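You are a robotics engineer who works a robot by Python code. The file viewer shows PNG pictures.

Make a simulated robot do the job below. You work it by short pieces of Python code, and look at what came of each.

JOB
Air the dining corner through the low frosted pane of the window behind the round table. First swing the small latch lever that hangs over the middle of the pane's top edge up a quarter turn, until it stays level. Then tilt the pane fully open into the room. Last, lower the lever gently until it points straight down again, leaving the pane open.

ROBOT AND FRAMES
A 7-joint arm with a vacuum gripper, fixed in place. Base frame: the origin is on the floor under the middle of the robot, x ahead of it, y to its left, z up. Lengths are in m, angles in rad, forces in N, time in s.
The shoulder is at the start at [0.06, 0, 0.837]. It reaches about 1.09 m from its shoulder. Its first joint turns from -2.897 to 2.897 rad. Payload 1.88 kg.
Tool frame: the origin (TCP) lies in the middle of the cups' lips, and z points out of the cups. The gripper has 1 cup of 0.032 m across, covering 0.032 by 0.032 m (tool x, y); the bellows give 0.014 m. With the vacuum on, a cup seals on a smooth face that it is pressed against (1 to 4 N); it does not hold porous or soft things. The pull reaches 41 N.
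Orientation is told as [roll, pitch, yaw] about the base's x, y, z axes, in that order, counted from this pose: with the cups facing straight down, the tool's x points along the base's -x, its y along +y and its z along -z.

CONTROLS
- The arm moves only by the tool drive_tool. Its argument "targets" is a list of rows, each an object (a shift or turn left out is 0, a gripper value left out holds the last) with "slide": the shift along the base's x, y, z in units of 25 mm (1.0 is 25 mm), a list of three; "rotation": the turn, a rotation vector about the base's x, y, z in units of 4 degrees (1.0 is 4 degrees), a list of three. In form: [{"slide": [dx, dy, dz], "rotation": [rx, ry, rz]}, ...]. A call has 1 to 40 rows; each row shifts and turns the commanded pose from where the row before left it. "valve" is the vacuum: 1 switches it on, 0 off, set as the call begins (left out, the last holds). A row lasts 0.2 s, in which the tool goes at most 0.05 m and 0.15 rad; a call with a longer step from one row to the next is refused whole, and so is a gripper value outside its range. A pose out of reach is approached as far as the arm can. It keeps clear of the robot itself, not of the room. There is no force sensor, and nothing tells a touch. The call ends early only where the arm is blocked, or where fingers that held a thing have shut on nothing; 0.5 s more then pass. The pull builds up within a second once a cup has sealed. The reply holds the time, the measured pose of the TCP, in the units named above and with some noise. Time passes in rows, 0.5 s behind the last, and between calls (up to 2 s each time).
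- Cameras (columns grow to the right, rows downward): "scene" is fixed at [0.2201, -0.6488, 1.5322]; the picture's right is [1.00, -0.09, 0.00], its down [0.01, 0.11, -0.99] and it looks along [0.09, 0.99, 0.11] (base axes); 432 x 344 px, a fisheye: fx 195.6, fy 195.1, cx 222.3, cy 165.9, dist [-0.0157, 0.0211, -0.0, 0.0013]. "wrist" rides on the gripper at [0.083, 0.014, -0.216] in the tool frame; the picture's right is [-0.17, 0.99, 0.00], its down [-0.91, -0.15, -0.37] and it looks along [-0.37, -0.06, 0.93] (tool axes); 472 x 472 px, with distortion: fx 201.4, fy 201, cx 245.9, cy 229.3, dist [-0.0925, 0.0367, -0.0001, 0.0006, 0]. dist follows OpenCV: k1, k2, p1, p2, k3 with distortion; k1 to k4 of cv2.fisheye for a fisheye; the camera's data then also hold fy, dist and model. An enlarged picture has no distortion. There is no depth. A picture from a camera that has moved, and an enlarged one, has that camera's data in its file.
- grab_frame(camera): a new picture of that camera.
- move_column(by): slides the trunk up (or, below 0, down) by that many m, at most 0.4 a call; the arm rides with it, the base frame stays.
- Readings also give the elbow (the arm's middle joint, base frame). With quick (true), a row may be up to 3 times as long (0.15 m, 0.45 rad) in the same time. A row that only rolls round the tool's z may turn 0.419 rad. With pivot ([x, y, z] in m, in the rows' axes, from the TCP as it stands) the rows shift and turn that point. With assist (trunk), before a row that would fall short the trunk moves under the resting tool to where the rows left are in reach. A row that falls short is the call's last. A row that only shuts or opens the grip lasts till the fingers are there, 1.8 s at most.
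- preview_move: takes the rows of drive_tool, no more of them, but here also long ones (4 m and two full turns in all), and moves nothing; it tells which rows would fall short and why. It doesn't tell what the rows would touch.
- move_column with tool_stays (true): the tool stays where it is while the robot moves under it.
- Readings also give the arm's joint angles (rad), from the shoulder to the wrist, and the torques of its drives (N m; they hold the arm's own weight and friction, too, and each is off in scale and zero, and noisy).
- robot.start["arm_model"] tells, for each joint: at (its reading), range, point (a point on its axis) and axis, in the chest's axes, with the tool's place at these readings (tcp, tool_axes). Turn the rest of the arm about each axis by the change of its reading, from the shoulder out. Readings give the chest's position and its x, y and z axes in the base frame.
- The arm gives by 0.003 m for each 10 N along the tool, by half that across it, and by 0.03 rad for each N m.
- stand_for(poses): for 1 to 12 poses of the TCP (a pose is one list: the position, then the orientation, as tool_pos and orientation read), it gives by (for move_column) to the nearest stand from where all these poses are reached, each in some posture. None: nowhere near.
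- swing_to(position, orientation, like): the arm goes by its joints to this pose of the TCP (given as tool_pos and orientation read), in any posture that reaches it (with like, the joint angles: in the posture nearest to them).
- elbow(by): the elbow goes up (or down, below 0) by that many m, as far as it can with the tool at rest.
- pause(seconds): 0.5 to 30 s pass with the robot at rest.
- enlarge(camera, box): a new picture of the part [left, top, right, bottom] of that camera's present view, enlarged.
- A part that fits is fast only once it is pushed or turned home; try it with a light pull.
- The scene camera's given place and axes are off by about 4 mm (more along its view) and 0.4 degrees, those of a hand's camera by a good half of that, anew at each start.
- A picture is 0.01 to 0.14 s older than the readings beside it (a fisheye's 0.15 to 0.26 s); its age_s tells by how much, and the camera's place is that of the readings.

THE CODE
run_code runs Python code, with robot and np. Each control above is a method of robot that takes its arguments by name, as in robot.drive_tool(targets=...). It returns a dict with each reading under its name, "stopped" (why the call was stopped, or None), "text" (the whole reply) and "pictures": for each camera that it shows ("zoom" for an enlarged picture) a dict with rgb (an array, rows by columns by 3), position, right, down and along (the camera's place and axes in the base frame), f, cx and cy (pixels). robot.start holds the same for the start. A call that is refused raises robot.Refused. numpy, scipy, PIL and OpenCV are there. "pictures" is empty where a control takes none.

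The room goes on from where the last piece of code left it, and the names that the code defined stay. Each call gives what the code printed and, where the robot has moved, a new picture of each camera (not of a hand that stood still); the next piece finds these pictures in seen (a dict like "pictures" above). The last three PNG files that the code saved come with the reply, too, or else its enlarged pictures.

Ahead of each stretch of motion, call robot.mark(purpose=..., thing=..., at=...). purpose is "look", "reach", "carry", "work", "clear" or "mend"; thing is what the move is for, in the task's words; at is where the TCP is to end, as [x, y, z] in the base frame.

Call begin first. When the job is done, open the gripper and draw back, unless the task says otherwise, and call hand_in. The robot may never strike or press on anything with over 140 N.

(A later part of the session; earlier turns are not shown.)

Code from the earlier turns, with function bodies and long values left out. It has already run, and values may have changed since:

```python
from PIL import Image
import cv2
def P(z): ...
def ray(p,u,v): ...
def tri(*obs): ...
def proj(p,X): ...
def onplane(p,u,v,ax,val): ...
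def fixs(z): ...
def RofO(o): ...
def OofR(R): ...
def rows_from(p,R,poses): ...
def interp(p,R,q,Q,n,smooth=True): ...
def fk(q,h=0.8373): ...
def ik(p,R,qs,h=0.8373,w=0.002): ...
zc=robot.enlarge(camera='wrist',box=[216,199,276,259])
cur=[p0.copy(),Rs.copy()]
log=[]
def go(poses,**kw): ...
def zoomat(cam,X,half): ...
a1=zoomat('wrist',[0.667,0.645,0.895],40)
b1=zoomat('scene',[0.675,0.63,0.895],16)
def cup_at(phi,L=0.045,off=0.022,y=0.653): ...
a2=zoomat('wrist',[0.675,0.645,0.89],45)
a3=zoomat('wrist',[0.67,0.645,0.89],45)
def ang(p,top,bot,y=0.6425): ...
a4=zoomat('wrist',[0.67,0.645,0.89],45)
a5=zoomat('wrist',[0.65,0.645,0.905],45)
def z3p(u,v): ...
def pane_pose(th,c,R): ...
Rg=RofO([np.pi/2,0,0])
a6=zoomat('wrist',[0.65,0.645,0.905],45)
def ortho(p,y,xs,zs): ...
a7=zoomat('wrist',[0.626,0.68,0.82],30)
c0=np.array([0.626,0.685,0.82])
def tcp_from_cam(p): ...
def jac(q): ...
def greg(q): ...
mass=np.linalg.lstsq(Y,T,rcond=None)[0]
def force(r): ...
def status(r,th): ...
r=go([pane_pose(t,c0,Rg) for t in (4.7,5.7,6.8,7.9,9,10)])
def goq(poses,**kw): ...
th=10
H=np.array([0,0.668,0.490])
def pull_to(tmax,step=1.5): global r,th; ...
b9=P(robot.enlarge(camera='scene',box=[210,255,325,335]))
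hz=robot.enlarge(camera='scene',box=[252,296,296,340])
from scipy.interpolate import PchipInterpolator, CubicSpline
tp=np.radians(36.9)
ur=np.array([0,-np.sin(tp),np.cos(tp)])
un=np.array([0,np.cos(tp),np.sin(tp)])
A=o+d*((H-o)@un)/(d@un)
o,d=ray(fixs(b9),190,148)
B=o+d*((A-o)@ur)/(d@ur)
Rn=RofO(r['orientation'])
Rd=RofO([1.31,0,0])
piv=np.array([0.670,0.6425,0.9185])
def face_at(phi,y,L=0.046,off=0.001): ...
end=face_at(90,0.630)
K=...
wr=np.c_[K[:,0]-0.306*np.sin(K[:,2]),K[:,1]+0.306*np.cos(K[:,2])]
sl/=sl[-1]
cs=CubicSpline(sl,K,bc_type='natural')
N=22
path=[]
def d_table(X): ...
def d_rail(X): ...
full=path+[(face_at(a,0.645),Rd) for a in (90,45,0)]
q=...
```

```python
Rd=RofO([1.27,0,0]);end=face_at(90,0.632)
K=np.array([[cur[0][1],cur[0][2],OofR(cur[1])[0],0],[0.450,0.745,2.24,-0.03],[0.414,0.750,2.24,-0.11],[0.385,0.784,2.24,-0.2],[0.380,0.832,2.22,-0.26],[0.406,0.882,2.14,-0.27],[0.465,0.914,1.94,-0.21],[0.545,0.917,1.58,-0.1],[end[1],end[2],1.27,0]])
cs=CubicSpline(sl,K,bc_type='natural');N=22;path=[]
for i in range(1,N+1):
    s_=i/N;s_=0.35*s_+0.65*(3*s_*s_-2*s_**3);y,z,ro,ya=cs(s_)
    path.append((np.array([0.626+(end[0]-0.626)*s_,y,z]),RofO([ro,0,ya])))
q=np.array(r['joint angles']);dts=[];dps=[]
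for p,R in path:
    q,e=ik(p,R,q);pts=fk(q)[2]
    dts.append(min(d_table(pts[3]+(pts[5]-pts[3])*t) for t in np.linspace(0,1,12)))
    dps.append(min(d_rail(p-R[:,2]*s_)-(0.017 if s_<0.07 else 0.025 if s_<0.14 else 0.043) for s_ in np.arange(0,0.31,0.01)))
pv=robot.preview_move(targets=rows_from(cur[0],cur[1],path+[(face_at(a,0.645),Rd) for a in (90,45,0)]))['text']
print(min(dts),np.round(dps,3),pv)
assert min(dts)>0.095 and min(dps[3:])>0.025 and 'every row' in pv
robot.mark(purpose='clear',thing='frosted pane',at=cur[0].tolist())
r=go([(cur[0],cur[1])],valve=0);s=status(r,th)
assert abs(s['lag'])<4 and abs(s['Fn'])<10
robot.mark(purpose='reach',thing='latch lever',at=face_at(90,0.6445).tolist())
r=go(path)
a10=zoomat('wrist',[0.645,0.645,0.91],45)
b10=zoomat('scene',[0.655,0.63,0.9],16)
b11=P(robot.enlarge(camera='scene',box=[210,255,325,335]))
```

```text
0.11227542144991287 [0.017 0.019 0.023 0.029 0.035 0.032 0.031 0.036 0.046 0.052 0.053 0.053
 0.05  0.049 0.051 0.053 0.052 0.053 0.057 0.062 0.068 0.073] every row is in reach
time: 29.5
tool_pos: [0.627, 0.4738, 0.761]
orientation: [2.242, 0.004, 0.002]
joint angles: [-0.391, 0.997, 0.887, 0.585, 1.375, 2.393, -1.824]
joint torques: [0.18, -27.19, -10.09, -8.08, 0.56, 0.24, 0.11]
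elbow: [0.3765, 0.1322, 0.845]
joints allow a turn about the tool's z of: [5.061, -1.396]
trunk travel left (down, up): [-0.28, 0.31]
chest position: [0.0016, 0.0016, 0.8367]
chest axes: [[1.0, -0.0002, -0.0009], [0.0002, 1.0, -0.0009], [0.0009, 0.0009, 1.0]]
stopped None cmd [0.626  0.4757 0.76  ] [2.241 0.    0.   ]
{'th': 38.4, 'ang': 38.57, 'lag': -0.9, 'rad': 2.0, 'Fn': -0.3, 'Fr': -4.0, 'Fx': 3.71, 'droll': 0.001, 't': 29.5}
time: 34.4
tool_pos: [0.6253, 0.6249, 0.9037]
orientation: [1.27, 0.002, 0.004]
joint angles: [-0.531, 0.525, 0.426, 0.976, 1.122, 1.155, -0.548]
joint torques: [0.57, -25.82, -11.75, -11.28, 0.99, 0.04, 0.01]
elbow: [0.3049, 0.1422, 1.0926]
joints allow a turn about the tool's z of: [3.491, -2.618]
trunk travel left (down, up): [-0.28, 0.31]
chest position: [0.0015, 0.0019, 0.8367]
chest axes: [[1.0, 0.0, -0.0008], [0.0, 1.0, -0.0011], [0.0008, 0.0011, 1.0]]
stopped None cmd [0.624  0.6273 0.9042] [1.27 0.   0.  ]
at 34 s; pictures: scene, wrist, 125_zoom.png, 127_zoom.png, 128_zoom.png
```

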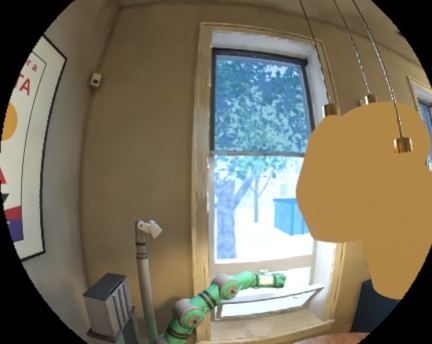

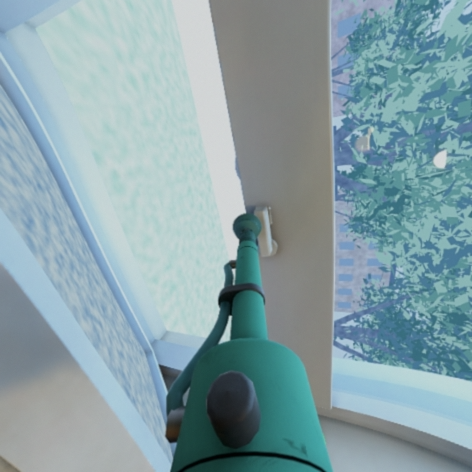

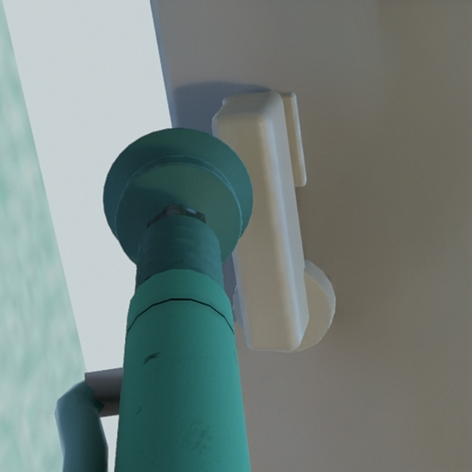

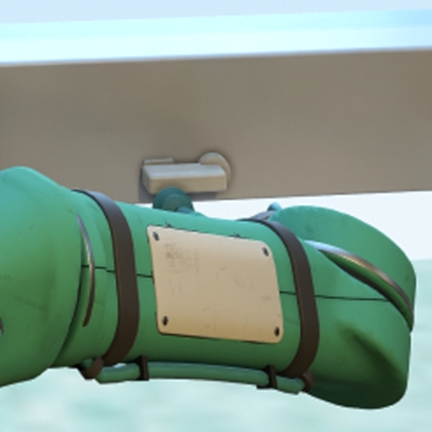

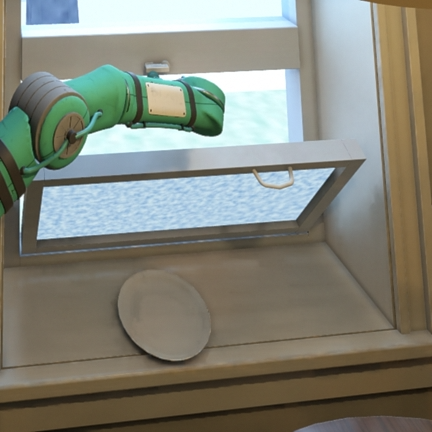

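```python
print(ang(a10,(298,348),(268,112)),ang(a10,(248,347),(214,118)))
print(tcp_from_cam(a10), onplane(a10,253,198,1,0.630), onplane(a10,178,198,1,0.6255))
print(tri((a10,216,116),(a6,273,74),(a5,245,94)),tri((a10,266,111),(a6,337,63),(a5,301,86)),tri((a10,249,349),(a6,277,340),(a5,280,334)))
free=[robot.start]+log[:2]+[log[5]]+log[-2:]
Y=np.vstack([greg(f['joint angles']) for f in free]);T=np.concatenate([f['joint torques'] for f in free])
base=force(log[-1]);print(base)
```

```text
(np.float64(90.57665482920736), array([0.6742, 0.6425, 0.9224]), array([0.6119, 0.6425, 0.923 ])) (np.float64(90.52470874187159), array([0.674 , 0.6425, 0.9094]), array([0.6125, 0.6425, 0.9099]))
(array([0.6238, 0.6223, 0.9038]), array([1.2689, 0.0009, 0.0049])) [0.6279 0.63   0.9201] [0.6253 0.6255 0.904 ]
(array([0.6126, 0.6393, 0.9114]), array([0.0015, 0.0014, 0.0004])) (array([0.6125, 0.6393, 0.9232]), array([0.0018, 0.0013, 0.0006])) (array([0.6717, 0.6371, 0.9113]), array([0.0003, 0.0001, 0.0002]))
(array([-0.15, -0.74,  0.22,  0.13, -0.11, -0.42]), array([ 0.57, -1.62,  0.48, -0.03,  0.34, -0.32,  0.01]))
at 34 s; pictures: none, as the robot has not moved
```

```python
piv=np.array([0.6695,0.6425,0.9175])
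t0=force(log[-1])[1]
def st2(r):
    q=r['joint angles'];t=np.array(r['joint torques'])-greg(q)@mass-0.5*(t0+np.array([0.6,-1.2,0.2,0.3,0.25,-0.35,0]));J=jac(q)[:3]
    w=1/np.array([.5,1.0,.5,.6,.15,.12,.08])
    F=np.linalg.lstsq(J.T*w[:,None],t*w,rcond=None)[0]
    print('dev mm',((np.array(r['tool_pos'])-cur[0])*1e3).round(1),'F',F.round(1),'t',t.round(2));return F
yy=0.6435
r=go([(face_at(90,y),Rd) for y in (0.638,0.6415,yy)]);F=st2(r)
a11=zoomat('wrist',[0.645,0.645,0.91],45)
```

```text
time: 35.4
tool_pos: [0.6244, 0.636, 0.9024]
orientation: [1.272, 0.002, 0.004]
joint angles: [-0.546, 0.545, 0.419, 0.958, 1.129, 1.136, -0.532]
joint torques: [0.35, -26.05, -11.88, -11.41, 1.01, 0.0, 0.02]
elbow: [0.305, 0.1524, 1.0873]
joints allow a turn about the tool's z of: [3.491, -2.618]
trunk travel left (down, up): [-0.28, 0.31]
chest position: [0.0015, 0.0019, 0.8367]
chest axes: [[1.0, 0.0, -0.0007], [0.0, 1.0, -0.001], [0.0007, 0.001, 1.0]]
stopped None cmd [0.6235 0.6388 0.9032] [1.27 0.   0.  ]
dev mm [ 0.9 -2.8 -0.8] F [0.2 0.7 0. ] t [-0.24 -0.01  0.03 -0.28  0.07 -0.02  0.01]
at 35 s; pictures: scene, wrist, 132_zoom.png
```

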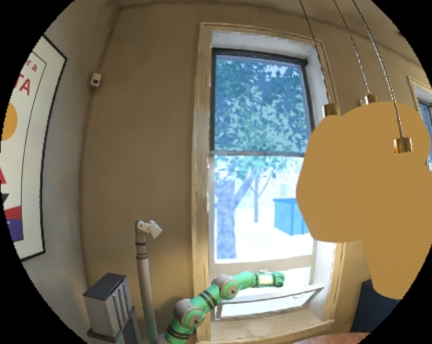

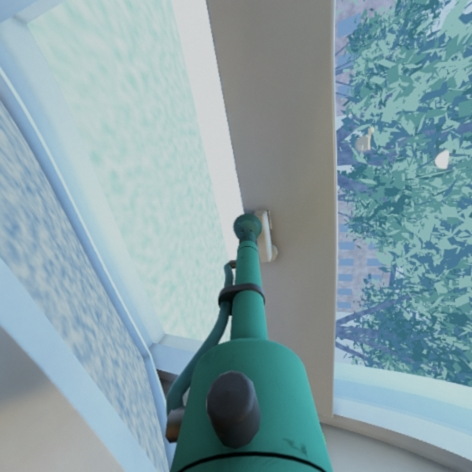

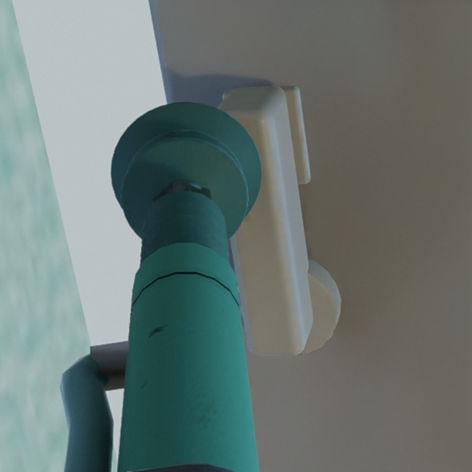

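```python
yy=0.6462
r=go([(face_at(90,yy),Rd)]);F=st2(r)
a11=zoomat('wrist',[0.645,0.645,0.91],45)
```

```text
time: 35.8
tool_pos: [0.6241, 0.6391, 0.9023]
orientation: [1.27, 0.002, 0.002]
joint angles: [-0.548, 0.546, 0.415, 0.955, 1.127, 1.134, -0.527]
joint torques: [-0.29, -25.75, -12.37, -12.18, 1.01, 0.14, 0.09]
elbow: [0.305, 0.1524, 1.0873]
joints allow a turn about the tool's z of: [3.491, -2.618]
trunk travel left (down, up): [-0.28, 0.31]
chest position: [0.0015, 0.0018, 0.8367]
chest axes: [[1.0, 0.0, -0.0008], [0.0, 1.0, -0.001], [0.0008, 0.001, 1.0]]
stopped None cmd [0.6235 0.6415 0.9032] [1.27 0.   0.  ]
dev mm [ 0.6 -2.4 -0.9] F [-0.1  1.4  0.3] t [-0.88  0.31 -0.45 -1.04  0.07  0.13  0.08]
at 36 s; pictures: scene, wrist, 136_zoom.png
```

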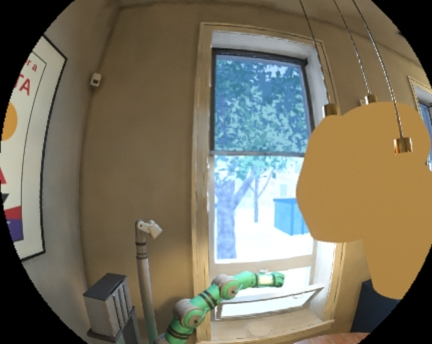

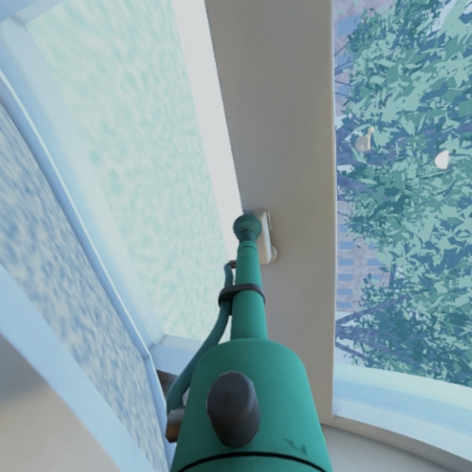

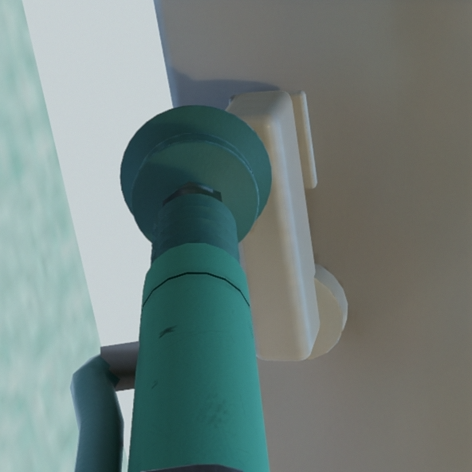

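```python
zc1=robot.enlarge(camera='wrist',box=[216,199,276,259])
yy=0.648
robot.mark(purpose='work',thing='latch lever',at=face_at(0,yy).tolist())
r=go([(face_at(a,yy),Rd) for a in (90,88.5,86,83.5)]);F=st2(r)
zc2=robot.enlarge(camera='wrist',box=[216,199,276,259])
a12=zoomat('wrist',[0.645,0.645,0.91],45)
```

```text
time: 36.9
tool_pos: [0.6249, 0.6406, 0.8996]
orientation: [1.272, 0.002, 0.004]
joint angles: [-0.552, 0.557, 0.415, 0.948, 1.134, 1.131, -0.532]
joint torques: [0.51, -25.21, -11.65, -11.63, 0.77, 0.2, 0.07]
elbow: [0.3111, 0.1526, 1.0832]
joints allow a turn about the tool's z of: [3.491, -2.618]
trunk travel left (down, up): [-0.28, 0.31]
chest position: [0.0015, 0.0018, 0.8367]
chest axes: [[1.0, 0.0, -0.0008], [0.0, 1.0, -0.001], [0.0008, 0.001, 1.0]]
stopped None cmd [0.6237 0.6433 0.898 ] [1.27 0.   0.  ]
dev mm [ 1.2 -2.7  1.6] F [-0.9 -0.7 -0.1] t [-0.07  1.08  0.27 -0.49 -0.17  0.18  0.06]
at 37 s; pictures: scene, wrist, 138_zoom.png, 140_zoom.png, 142_zoom.png
```

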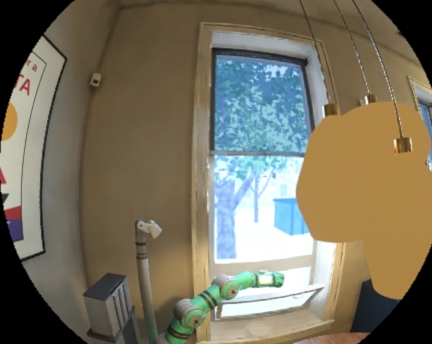

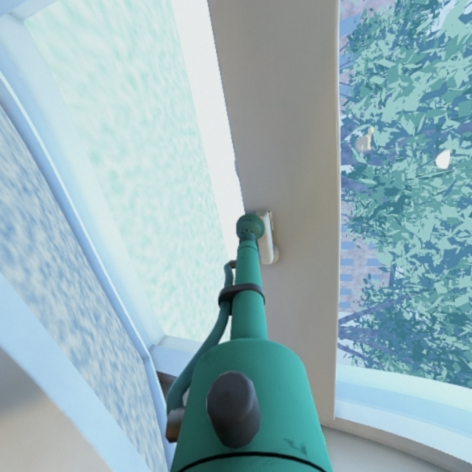

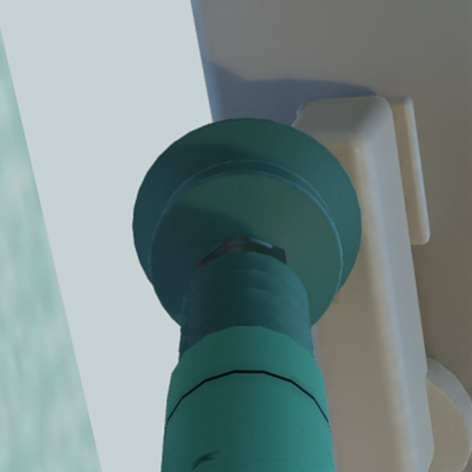

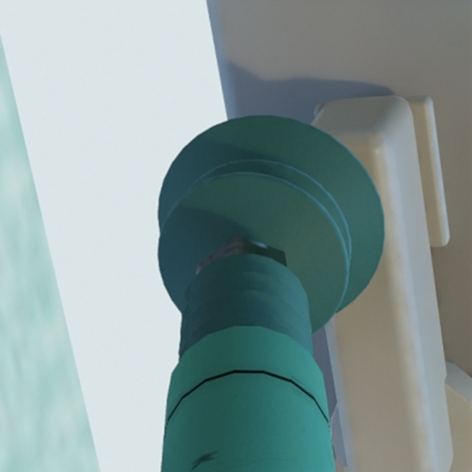

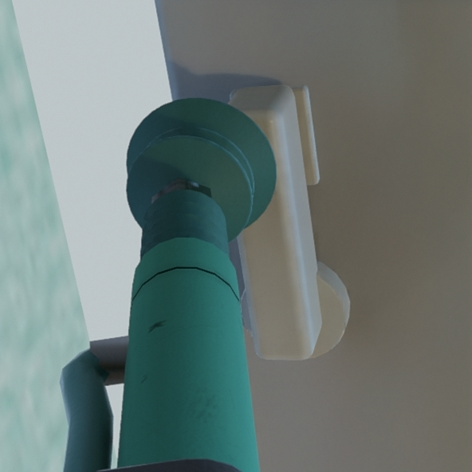

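```python
print(ang(a12,(313,358),(275,108)))
def rewarp(p,ref):
    p=P(p);ref=P(ref);s=p['f']/ref['f']
    M=np.array([[s,0,p['cx']-s*ref['cx']],[0,s,p['cy']-s*ref['cy']]])
    return cv2.warpAffine(p['rgb'],M,(472,472),flags=cv2.INTER_CUBIC|cv2.WARP_INVERSE_MAP)
ims=[]
for p in (a2,a3,a4,a5,a7,zc2):
    im=np.clip(rewarp(p,zc)*1.5,0,255).astype(np.uint8).copy()
    cv2.ellipse(im,(244,219),(114,107),0,0,360,(255,0,0),1);ims.append(im)
Image.fromarray(np.vstack([np.hstack(ims[:3]),np.hstack(ims[3:])])).save('defl.png')
```

```text
(np.float64(89.34790613764052), array([0.6754, 0.6425, 0.9239]), array([0.6131, 0.6425, 0.9232]))
at 37 s; pictures: defl.png
```

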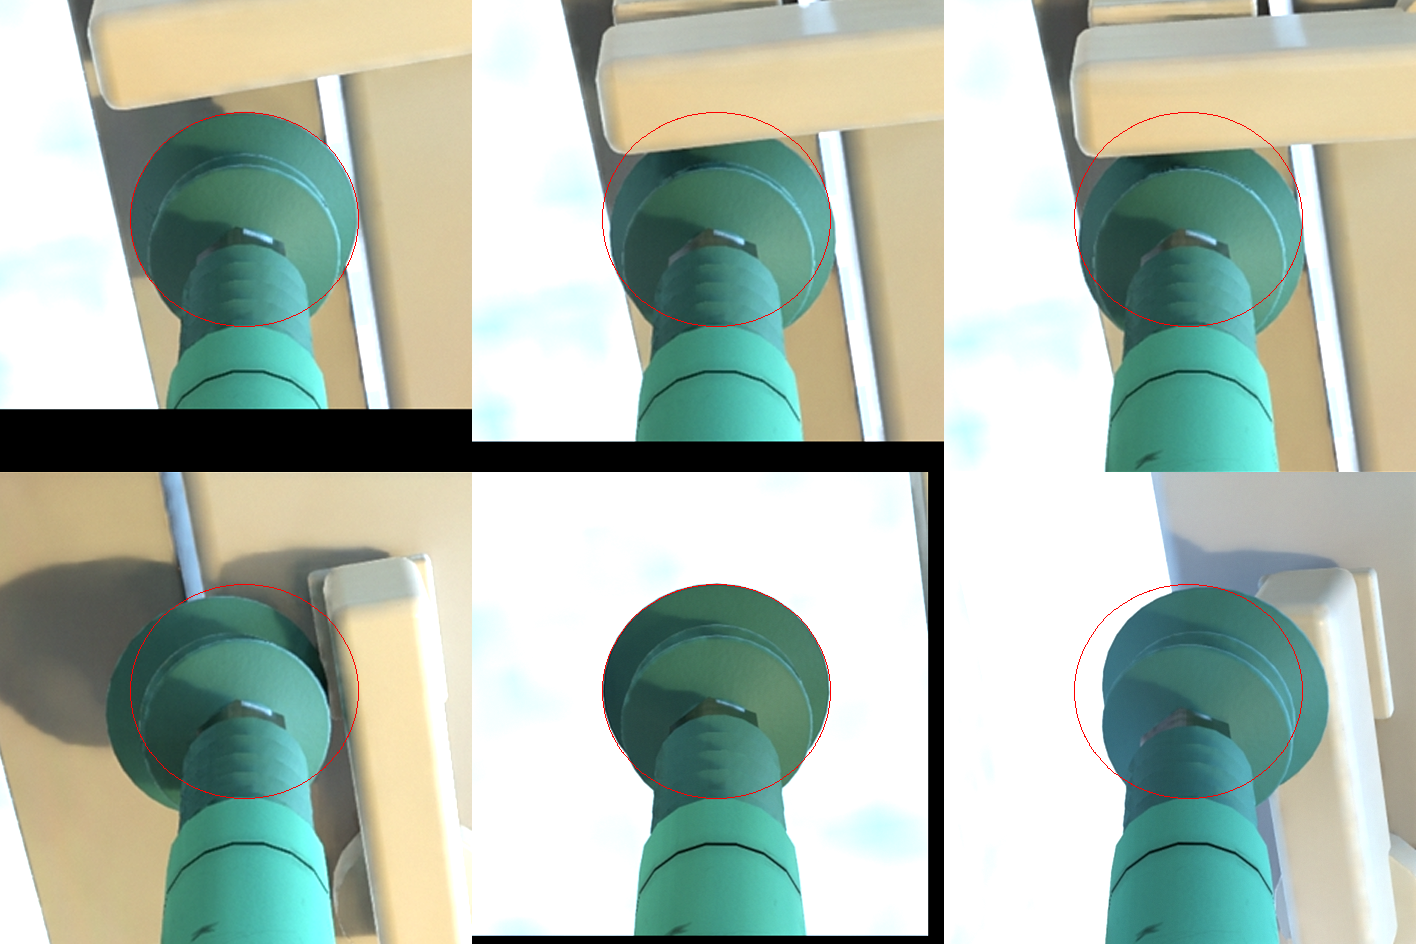

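```python
def face2(phi,y,L=0.0458):
    f=np.radians(phi);c=piv+L*np.array([-np.sin(f),0,-np.cos(f)]);c[1]=y;c[2]-=0.019
    return c
y2=0.6455
print(cur[0],face2(89,y2))
r=go([(face2(a,y2),Rd) for a in (89,87.5,85,82)]);F=st2(r)
a13=zoomat('wrist',[0.645,0.645,0.91],45)
```

```text
[0.6237 0.6433 0.898 ] [0.6237 0.6455 0.8977]
time: 38.2
tool_pos: [0.625, 0.6435, 0.8931]
orientation: [1.272, 0.0, 0.004]
joint angles: [-0.553, 0.565, 0.419, 0.942, 1.141, 1.127, -0.541]
joint torques: [-1.68, -25.51, -11.0, -10.49, 0.81, -0.05, 0.06]
elbow: [0.3137, 0.1534, 1.0794]
joints allow a turn about the tool's z of: [3.491, -2.618]
trunk travel left (down, up): [-0.28, 0.31]
chest position: [0.0015, 0.0017, 0.8367]
chest axes: [[1.0, 0.0, -0.0007], [0.0, 1.0, -0.0009], [0.0007, 0.0009, 1.0]]
stopped None cmd [0.6241 0.6455 0.8921] [1.27 0.   0.  ]
dev mm [ 0.9 -2.   1. ] F [-0.   3.8 -1.6] t [-2.26  0.95  0.93  0.65 -0.12 -0.07  0.05]
at 38 s; pictures: scene, wrist, 146_zoom.png
```

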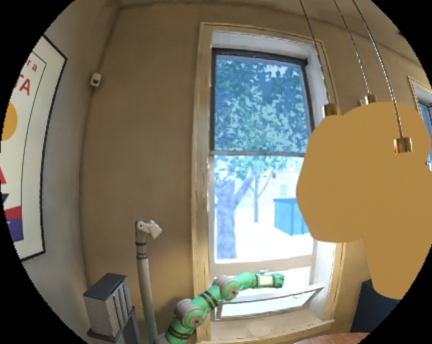

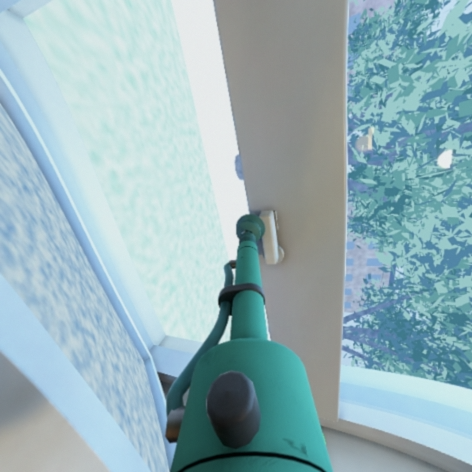

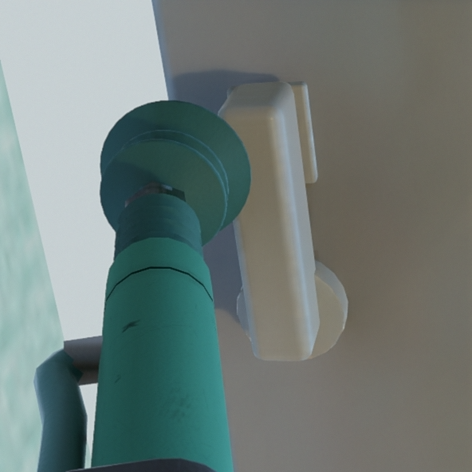

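```python
Re=RofO([1.385,0,0])
def face3(phi,y,L=0.045):
    f=np.radians(phi);c=piv+L*np.array([-np.sin(f),0,-np.cos(f)]);c[1]=y;c[2]-=0.004
    return c
y3=0.655
e=face3(90,y3)
robot.mark(purpose='mend',thing='latch lever',at=e.tolist())
r=go([([e[0],0.639,0.897],RofO([1.29,0,0])),([e[0],0.637,0.907],RofO([1.335,0,0])),([e[0],0.640,e[2]],RofO([1.375,0,0])),(face3(90,0.646),Re),(face3(90,0.652),Re),(e,Re)]);F=st2(r)
zc3=robot.enlarge(camera='wrist',box=[216,199,276,259])
a14=zoomat('wrist',[0.645,0.645,0.91],45)
b14=zoomat('scene',[0.655,0.63,0.9],16)
```

```text
time: 39.8
tool_pos: [0.6254, 0.6508, 0.9146]
orientation: [1.383, 0.002, 0.0]
joint angles: [-0.555, 0.562, 0.452, 0.934, 1.276, 1.159, -0.648]
joint torques: [-1.14, -25.73, -11.76, -11.72, 1.24, -0.13, 0.06]
elbow: [0.3106, 0.1557, 1.0762]
joints allow a turn about the tool's z of: [3.665, -2.443]
trunk travel left (down, up): [-0.28, 0.31]
chest position: [0.0014, 0.0016, 0.8367]
chest axes: [[1.0, -0.0002, -0.0006], [0.0002, 1.0, -0.0007], [0.0006, 0.0007, 1.0]]
stopped None cmd [0.6245 0.655  0.9135] [1.385 0.    0.   ]
dev mm [ 0.9 -4.2  1.1] F [ 1.5  4.9 -0.4] t [-1.72  0.68  0.18 -0.58  0.29 -0.22  0.05]
at 40 s; pictures: scene, wrist, 149_zoom.png, 151_zoom.png, 153_zoom.png
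```

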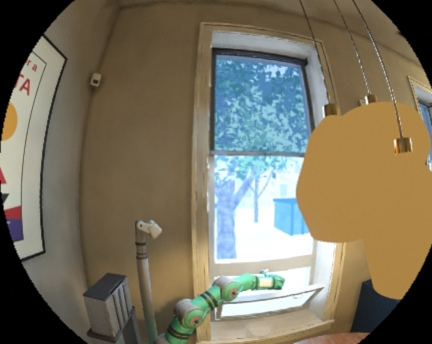

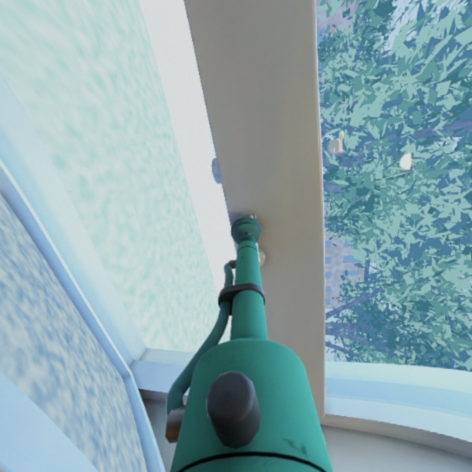

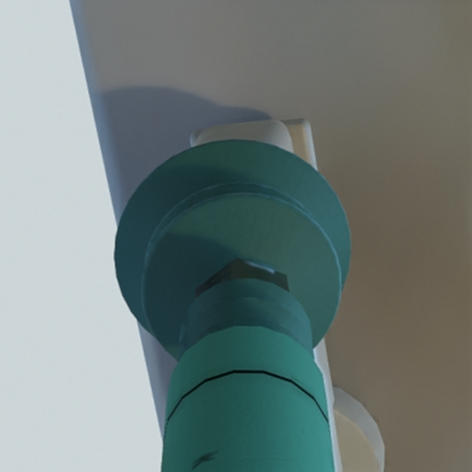

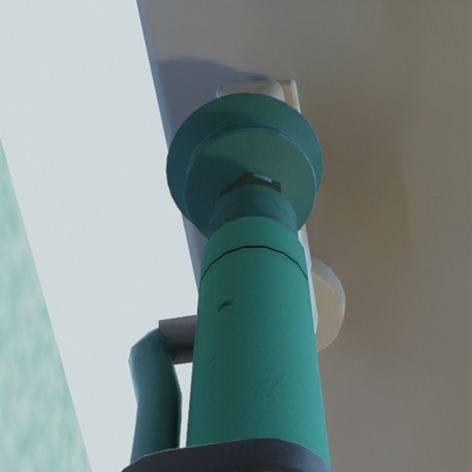

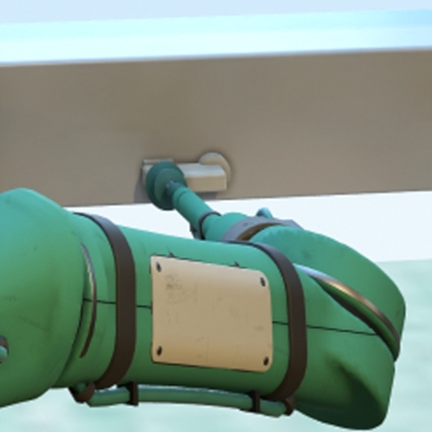

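```python
y3=0.659
robot.mark(purpose='work',thing='latch lever',at=face3(0,y3).tolist())
r=go([(face3(89.5,0.658),Re)]+[(face3(a,y3),Re) for a in (87,83.5,80,76.5,73.5)]);F=st2(r)
zc4=robot.enlarge(camera='wrist',box=[216,199,276,259])
a15=zoomat('wrist',[0.645,0.645,0.91],45)
b15=zoomat('scene',[0.655,0.63,0.9],16)
```

```text
time: 41.2
tool_pos: [0.6271, 0.6548, 0.9034]
orientation: [1.383, 0.0, -0.002]
joint angles: [-0.557, 0.578, 0.461, 0.925, 1.29, 1.155, -0.668]
joint torques: [-2.61, -24.87, -11.22, -12.2, 1.15, -0.19, 0.03]
elbow: [0.3125, 0.158, 1.068]
joints allow a turn about the tool's z of: [3.665, -2.443]
trunk travel left (down, up): [-0.28, 0.31]
chest position: [0.0014, 0.0014, 0.8367]
chest axes: [[1.0, 0.0, -0.0005], [0.0, 1.0, -0.0005], [0.0005, 0.0005, 1.0]]
stopped None cmd [0.6264 0.659  0.9007] [1.385 0.    0.   ]
dev mm [ 0.7 -4.2  2.7] F [ 1.8  7.8 -1.2] t [-3.19  1.86  0.72 -1.08  0.21 -0.29  0.02]
at 41 s; pictures: scene, wrist, 156_zoom.png, 158_zoom.png, 160_zoom.png
```

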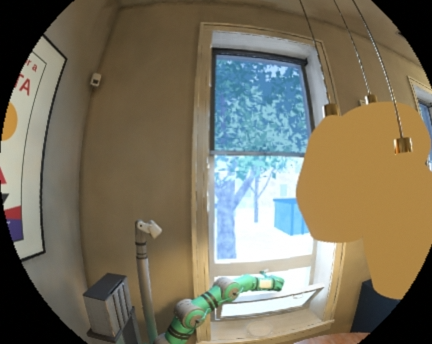

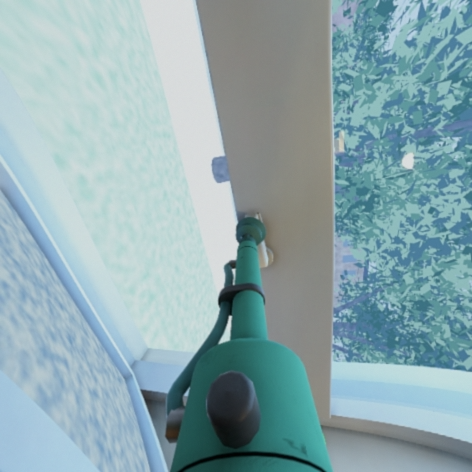

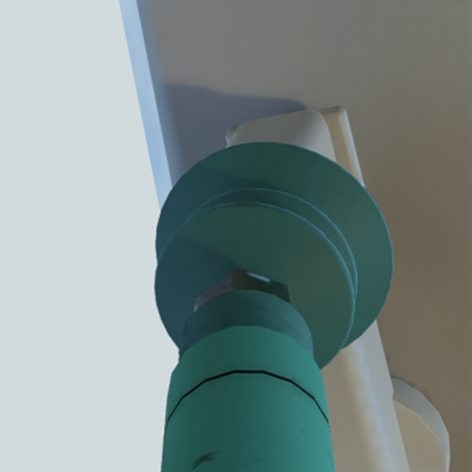

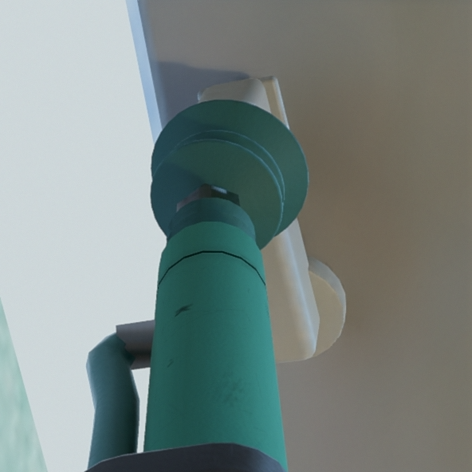

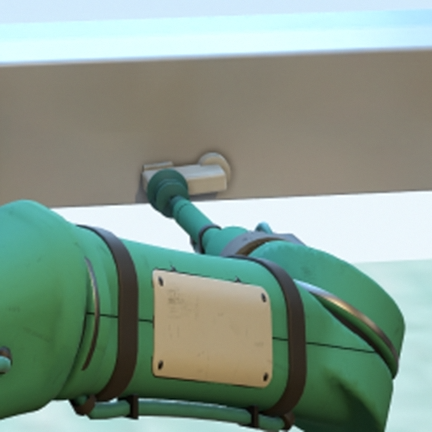

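```python
r=go([(face3(a,y3),Re) for a in (70,65,60,55,50,45,40,35,30,26)]);F=st2(r)
a16=zoomat('wrist',[0.655,0.645,0.895],45)
b16=zoomat('scene',[0.655,0.63,0.9],16)
b17=P(robot.enlarge(camera='scene',box=[210,255,325,335]))
```

```text
time: 43.7
tool_pos: [0.6523, 0.6536, 0.8749]
orientation: [1.386, -0.001, 0.003]
joint angles: [-0.538, 0.684, 0.436, 0.846, 1.278, 1.182, -0.677]
joint torques: [-2.54, -25.16, -11.34, -11.16, 0.3, -0.07, 0.13]
elbow: [0.3347, 0.1653, 1.0391]
joints allow a turn about the tool's z of: [3.665, -2.443]
trunk travel left (down, up): [-0.28, 0.31]
chest position: [0.0015, 0.0015, 0.8368]
chest axes: [[1.0, -0.0001, -0.0007], [0.0001, 1.0, -0.0006], [0.0007, 0.0006, 1.0]]
stopped None cmd [0.6498 0.659  0.8731] [1.385 0.    0.   ]
dev mm [ 2.5 -5.4  1.8] F [-0.4  4.8 -2.4] t [-3.13  3.62  0.6  -0.05 -0.65 -0.18  0.12]
at 44 s; pictures: scene, wrist, 164_zoom.png, 166_zoom.png, 167_zoom.png
```

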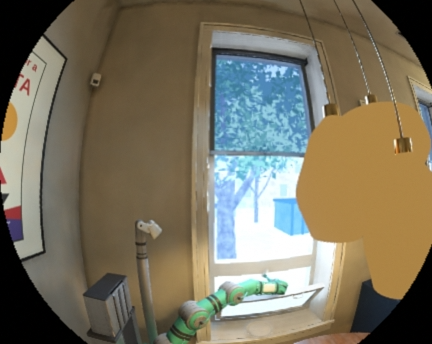

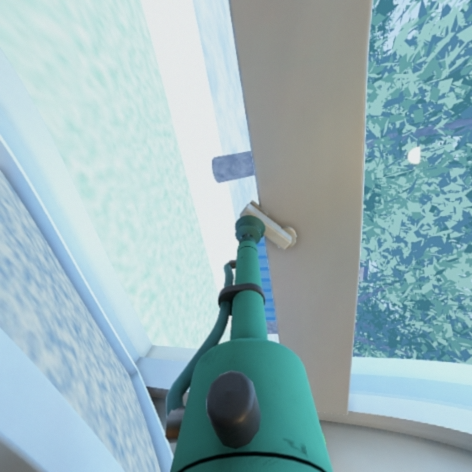

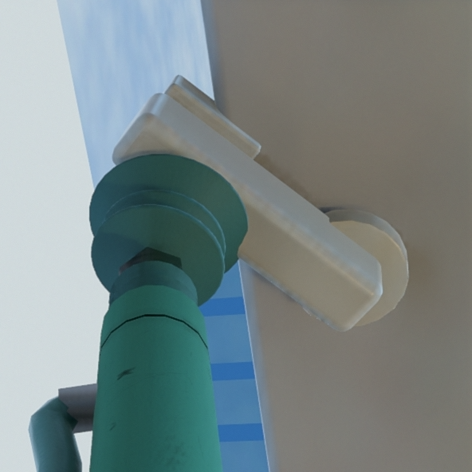

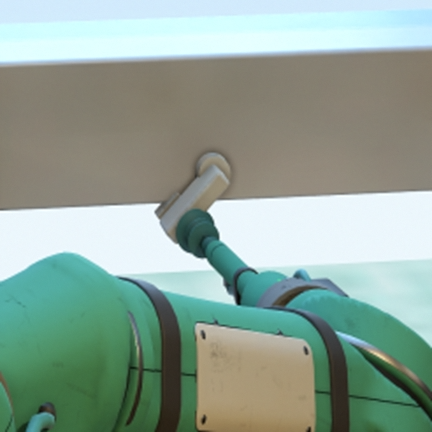

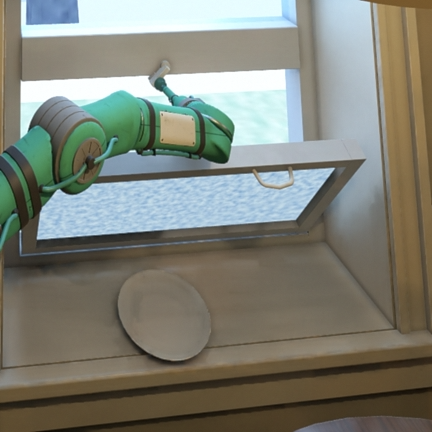

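```python
print(ang(a16,(376,297),(146,118)))
for nm,uv in (('lip centre',(169,222)),('rim',(213,170)),('trail edge',(230,183)),('lead edge',(250,267)),('rose',(352,274))):
    X=onplane(a16,*uv,1,0.641 if nm!='rose' else 0.659);print(nm,X)
print(tcp_from_cam(a16))
```

```text
(np.float64(46.18644057580089), array([0.67  , 0.6425, 0.9229]), array([0.626 , 0.6425, 0.8807]))
lip centre [0.6485 0.641  0.8822]
rim [0.638 0.641 0.893]
trail edge [0.6411 0.641  0.8961]
lead edge [0.6602 0.641  0.8977]
rose [0.6722 0.659  0.9177]
(array([0.651 , 0.6533, 0.8744]), array([ 1.3879, -0.0003,  0.0024]))
at 44 s; pictures: none, as the robot has not moved
```

```python
def lip(phi,lat,L=0.040):
    f=np.radians(phi);return L*np.array([-np.sin(f),0,-np.cos(f)])+lat*np.array([np.cos(f),0,-np.sin(f)])
ref=cur[0]-lip(46,0.0099)+[0,0.001,0]
r=go([(ref+lip(a,0.0099+(46-a)*0.00012),Re) for a in (43,38,33,28,23,18,15)]);F=st2(r)
a17=zoomat('wrist',[0.665,0.645,0.89],45)
b18=zoomat('scene',[0.655,0.63,0.9],16)
```

```text
time: 45.5
tool_pos: [0.6772, 0.6547, 0.8666]
orientation: [1.388, -0.002, 0.003]
joint angles: [-0.522, 0.784, 0.384, 0.759, 1.243, 1.201, -0.641]
joint torques: [-5.51, -28.61, -13.42, -13.42, 1.76, -0.21, 0.28]
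elbow: [0.352, 0.1677, 1.0195]
joints allow a turn about the tool's z of: [3.665, -2.618]
trunk travel left (down, up): [-0.28, 0.31]
chest position: [0.0015, 0.0014, 0.8367]
chest axes: [[1.0, -0.0001, -0.0008], [0.0001, 1.0, -0.0005], [0.0008, 0.0005, 1.0]]
stopped None cmd [0.6745 0.66   0.8658] [1.385 0.    0.   ]
dev mm [ 2.7 -5.3  0.8] F [ 3.3 13.5  0. ] t [-6.1   1.97 -1.45 -2.29  0.79 -0.3   0.27]
at 46 s; pictures: scene, wrist, 171_zoom.png, 173_zoom.png
```

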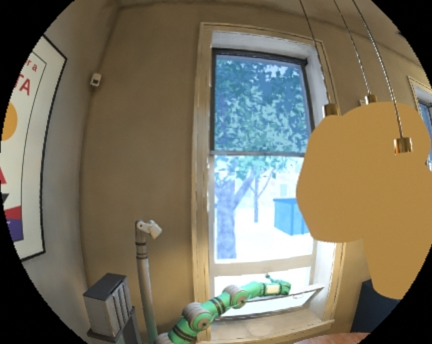

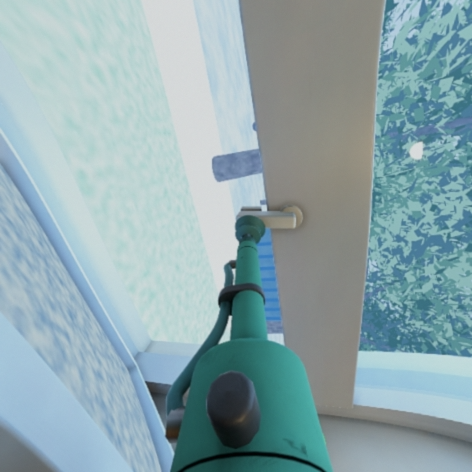

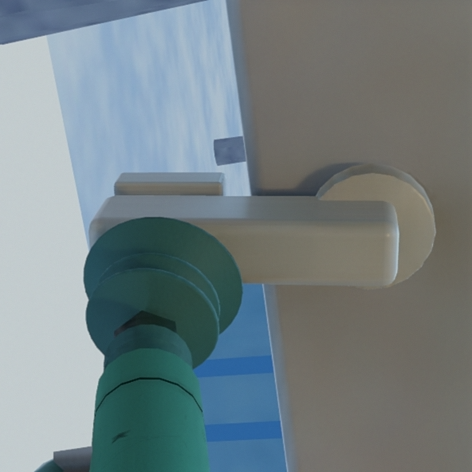

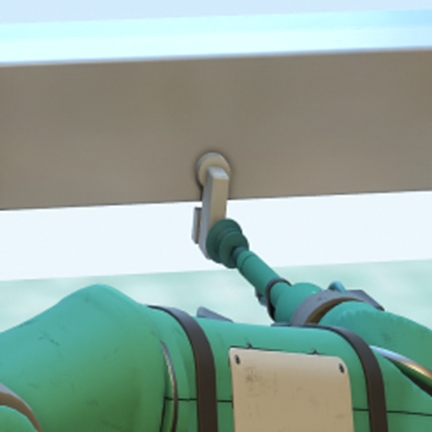

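```python
A=ang(a17,(385,201),(112,196),0.658);print(A, ang(a17,(243,150),(226,0),0.669)[0], 'start pictures:',ang(a2,(365,147),(85,191),0.658)[0],ang(a1,(347,199),(100,238),0.658)[0])
rem=A[0];assert 6<rem<15
c=cur[0].copy();dx=np.radians(rem)*0.045
r=go([(c+np.array([dx*s_,-0.0004*s_,0.0012*s_]),Re) for s_ in (0.3,0.6,0.85,1)]);F=st2(r)
a18=zoomat('wrist',[0.67,0.645,0.89],45)
b19=zoomat('scene',[0.675,0.63,0.895],16)
```

```text
(np.float64(7.251483709961216), array([0.6639, 0.658 , 0.9203]), array([0.6565, 0.658 , 0.8619])) 91.07507658474084 start pictures: 0.6068577855291468 0.9320098383102178
time: 46.7
tool_pos: [0.6818, 0.6565, 0.8673]
orientation: [1.384, -0.001, 0.004]
joint angles: [-0.518, 0.812, 0.361, 0.733, 1.223, 1.206, -0.616]
joint torques: [-2.67, -27.69, -12.22, -11.93, 1.0, -0.13, 0.12]
elbow: [0.3574, 0.1685, 1.0185]
joints allow a turn about the tool's z of: [3.665, -2.618]
trunk travel left (down, up): [-0.28, 0.31]
chest position: [0.0016, 0.0016, 0.8367]
chest axes: [[1.0, 0.0001, -0.0008], [-0.0001, 1.0, -0.0007], [0.0008, 0.0007, 1.0]]
stopped None cmd [0.6802 0.6596 0.867 ] [1.385 0.    0.   ]
dev mm [ 1.6 -3.1  0.3] F [ 1.2  6.6 -1.1] t [-3.26  3.36 -0.24 -0.8   0.03 -0.21  0.11]
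at 47 s; pictures: scene, wrist, 177_zoom.png, 179_zoom.png
```

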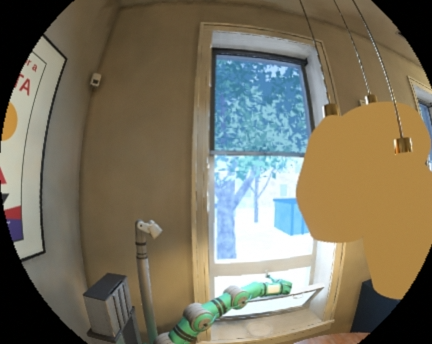

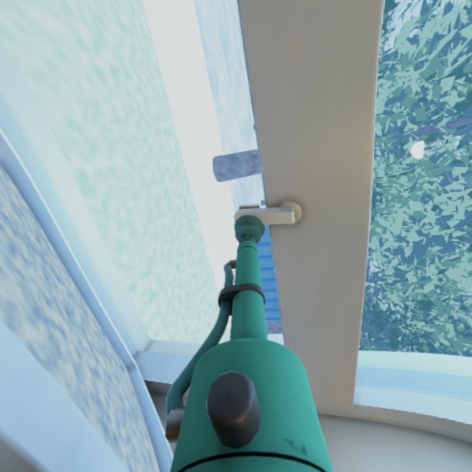

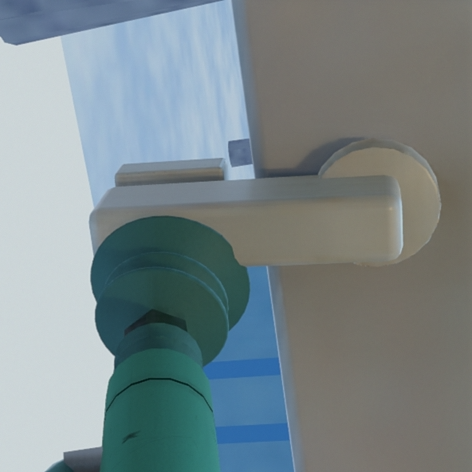

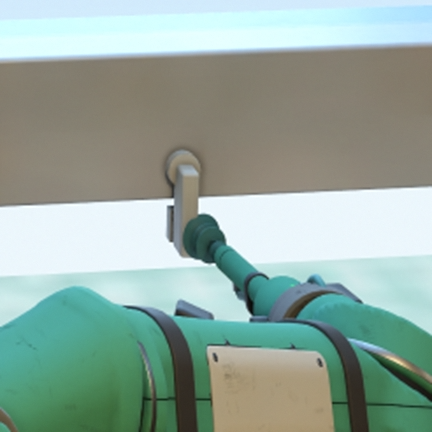

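```python
A=ang(a18,(385,175),(112,187),0.658);print(A)
rem=A[0];assert 1<rem<7
c=cur[0].copy();dx=np.radians(rem)*0.045+0.0007
r=go([(c+np.array([dx*s_,0.0005*s_,0.0006*s_]),Re) for s_ in (0.5,1)]);F=st2(r)
a19=zoomat('wrist',[0.67,0.645,0.89],45)
b20=zoomat('scene',[0.675,0.63,0.895],16)
Image.fromarray(np.hstack([b['rgb'][135:275,140:240] for b in (b1,b19,b20)])).resize((1500,700),Image.BICUBIC).save('cmp.png')
Image.fromarray(a19['rgb']).save('a19.png')
```

```text
(np.float64(3.7160653408400073), array([0.6636, 0.658 , 0.9202]), array([0.6598, 0.658 , 0.8621]))
time: 47.6
tool_pos: [0.685, 0.6557, 0.8678]
orientation: [1.384, -0.001, 0.004]
joint angles: [-0.517, 0.827, 0.353, 0.721, 1.216, 1.208, -0.607]
joint torques: [-1.62, -29.29, -13.04, -13.38, 1.61, -0.12, 0.19]
elbow: [0.3588, 0.1687, 1.0081]
joints allow a turn about the tool's z of: [3.665, -2.618]
trunk travel left (down, up): [-0.28, 0.31]
chest position: [0.0015, 0.0016, 0.8367]
chest axes: [[1.0, 0.0, -0.0008], [0.0, 1.0, -0.0007], [0.0008, 0.0007, 1.0]]
stopped None cmd [0.6838 0.6601 0.8676] [1.385 0.    0.   ]
dev mm [ 1.2 -4.4  0.2] F [2.4 6.3 0.7] t [-2.2   2.01 -1.06 -2.25  0.64 -0.19  0.18]
at 48 s; pictures: scene, wrist, cmp.png, a19.png
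```

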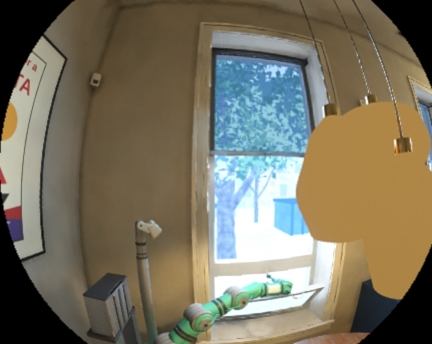

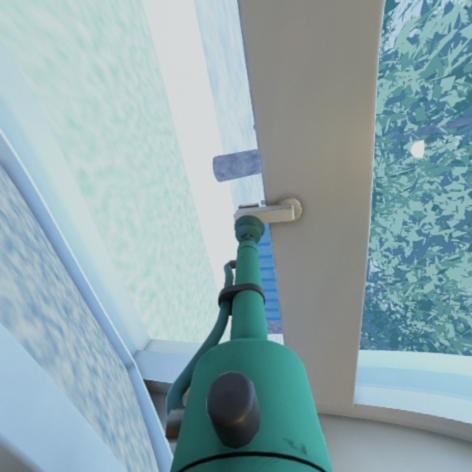

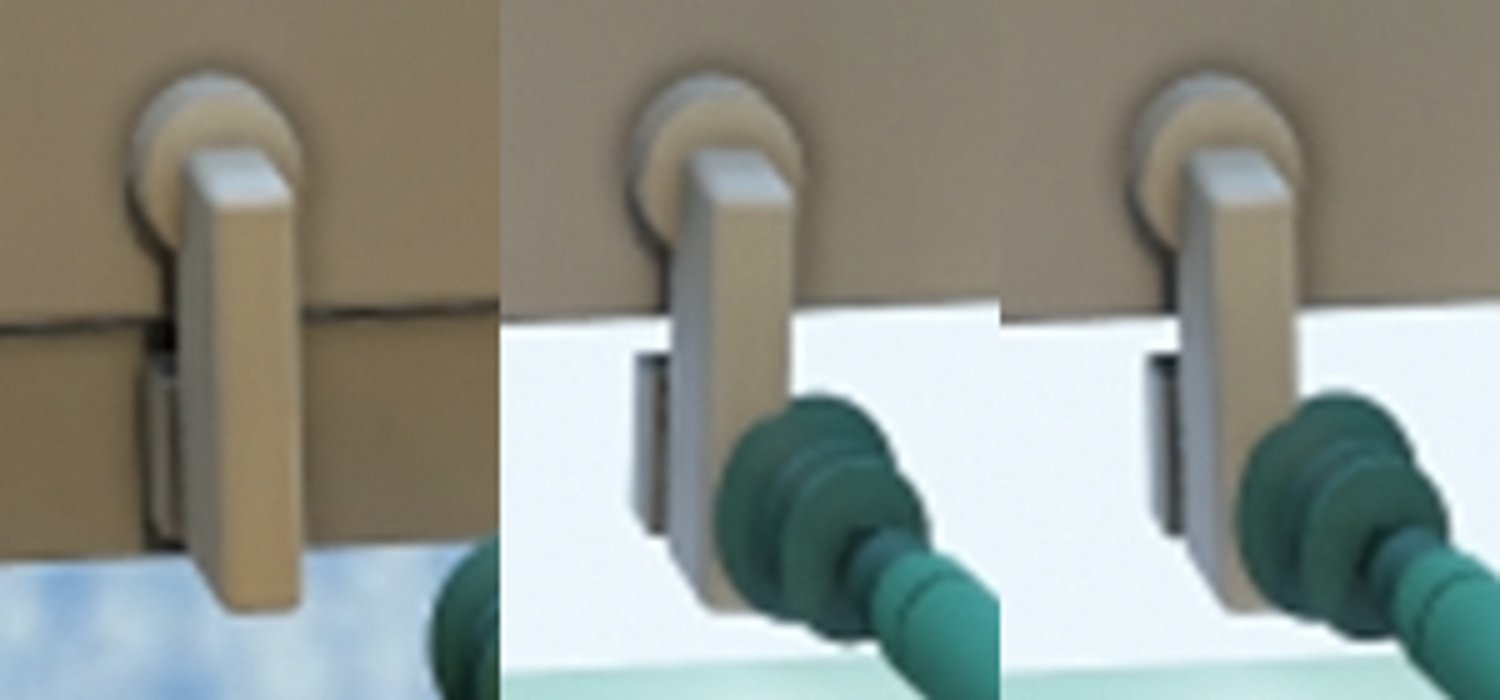

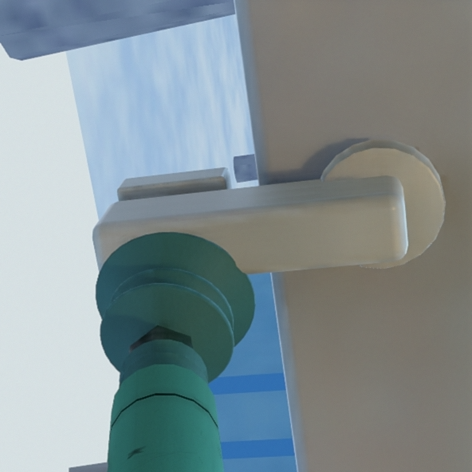

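```python
c=cur[0].copy();ax=Re[:,2]
pts=[c-ax*0.006,c-ax*0.016,c-ax*0.030,[0.681,0.611,0.885],[0.674,0.588,0.904],[0.664,0.565,0.927],[0.654,0.544,0.950],[0.646,0.529,0.969],[0.641,0.521,0.979]]
robot.mark(purpose='clear',thing='latch lever',at=list(pts[-1]))
r=go([(p,Re) for p in pts])
b21=zoomat('scene',[0.675,0.63,0.895],16)
a20=zoomat('wrist',[0.67,0.645,0.89],35)
b22=P(robot.enlarge(camera='scene',box=[210,255,325,335]))
```

```text
time: 49.9
tool_pos: [0.6415, 0.5198, 0.978]
orientation: [1.383, 0.002, 0.001]
joint angles: [-0.358, 0.372, 0.473, 1.059, 1.107, 1.389, -0.679]
joint torques: [1.17, -23.2, -11.02, -12.19, 0.85, 0.22, 0.07]
elbow: [0.2893, 0.0866, 1.1234]
joints allow a turn about the tool's z of: [3.665, -2.443]
trunk travel left (down, up): [-0.28, 0.31]
chest position: [0.0015, 0.0017, 0.8367]
chest axes: [[1.0, 0.0, -0.0008], [0.0, 1.0, -0.0008], [0.0008, 0.0008, 1.0]]
stopped None cmd [0.641 0.521 0.979] [1.385 0.    0.   ]
at 50 s; pictures: scene, wrist, 189_zoom.png, 191_zoom.png, 192_zoom.png
```

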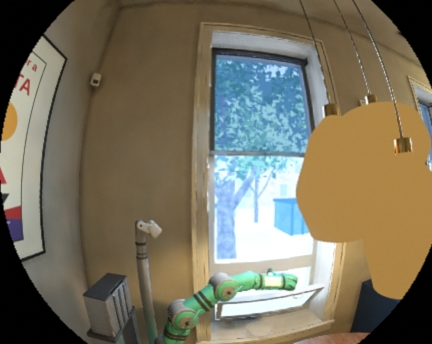

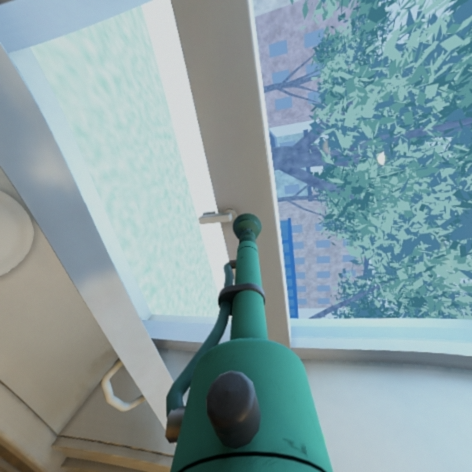

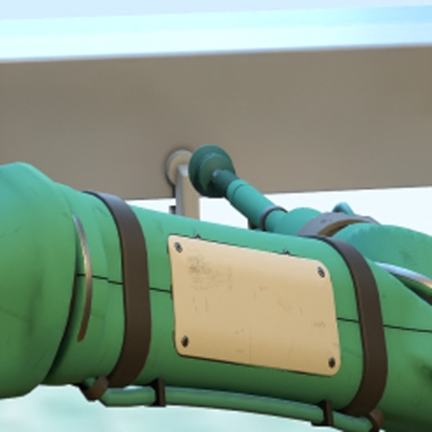

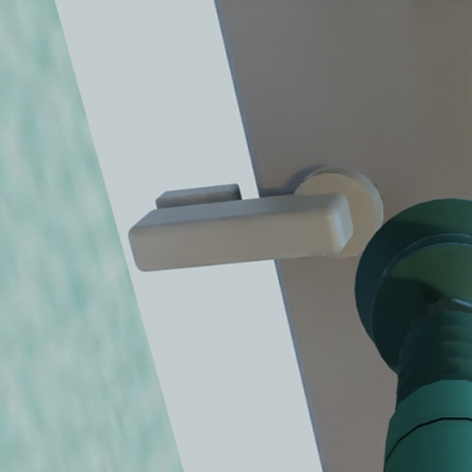

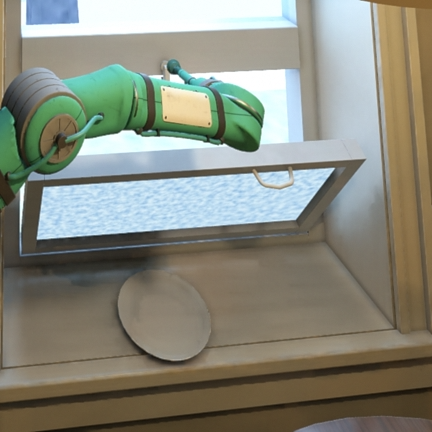

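```python
print(ang(a20,(330,254),(143,271))[0],ang(a20,(338,193),(155,209),0.658)[0])
```

```text
0.29394709246991313 1.113945124969267
at 50 s; pictures: none, as the robot has not moved
```

Request:
hand_in()

```text
Handed in.
```

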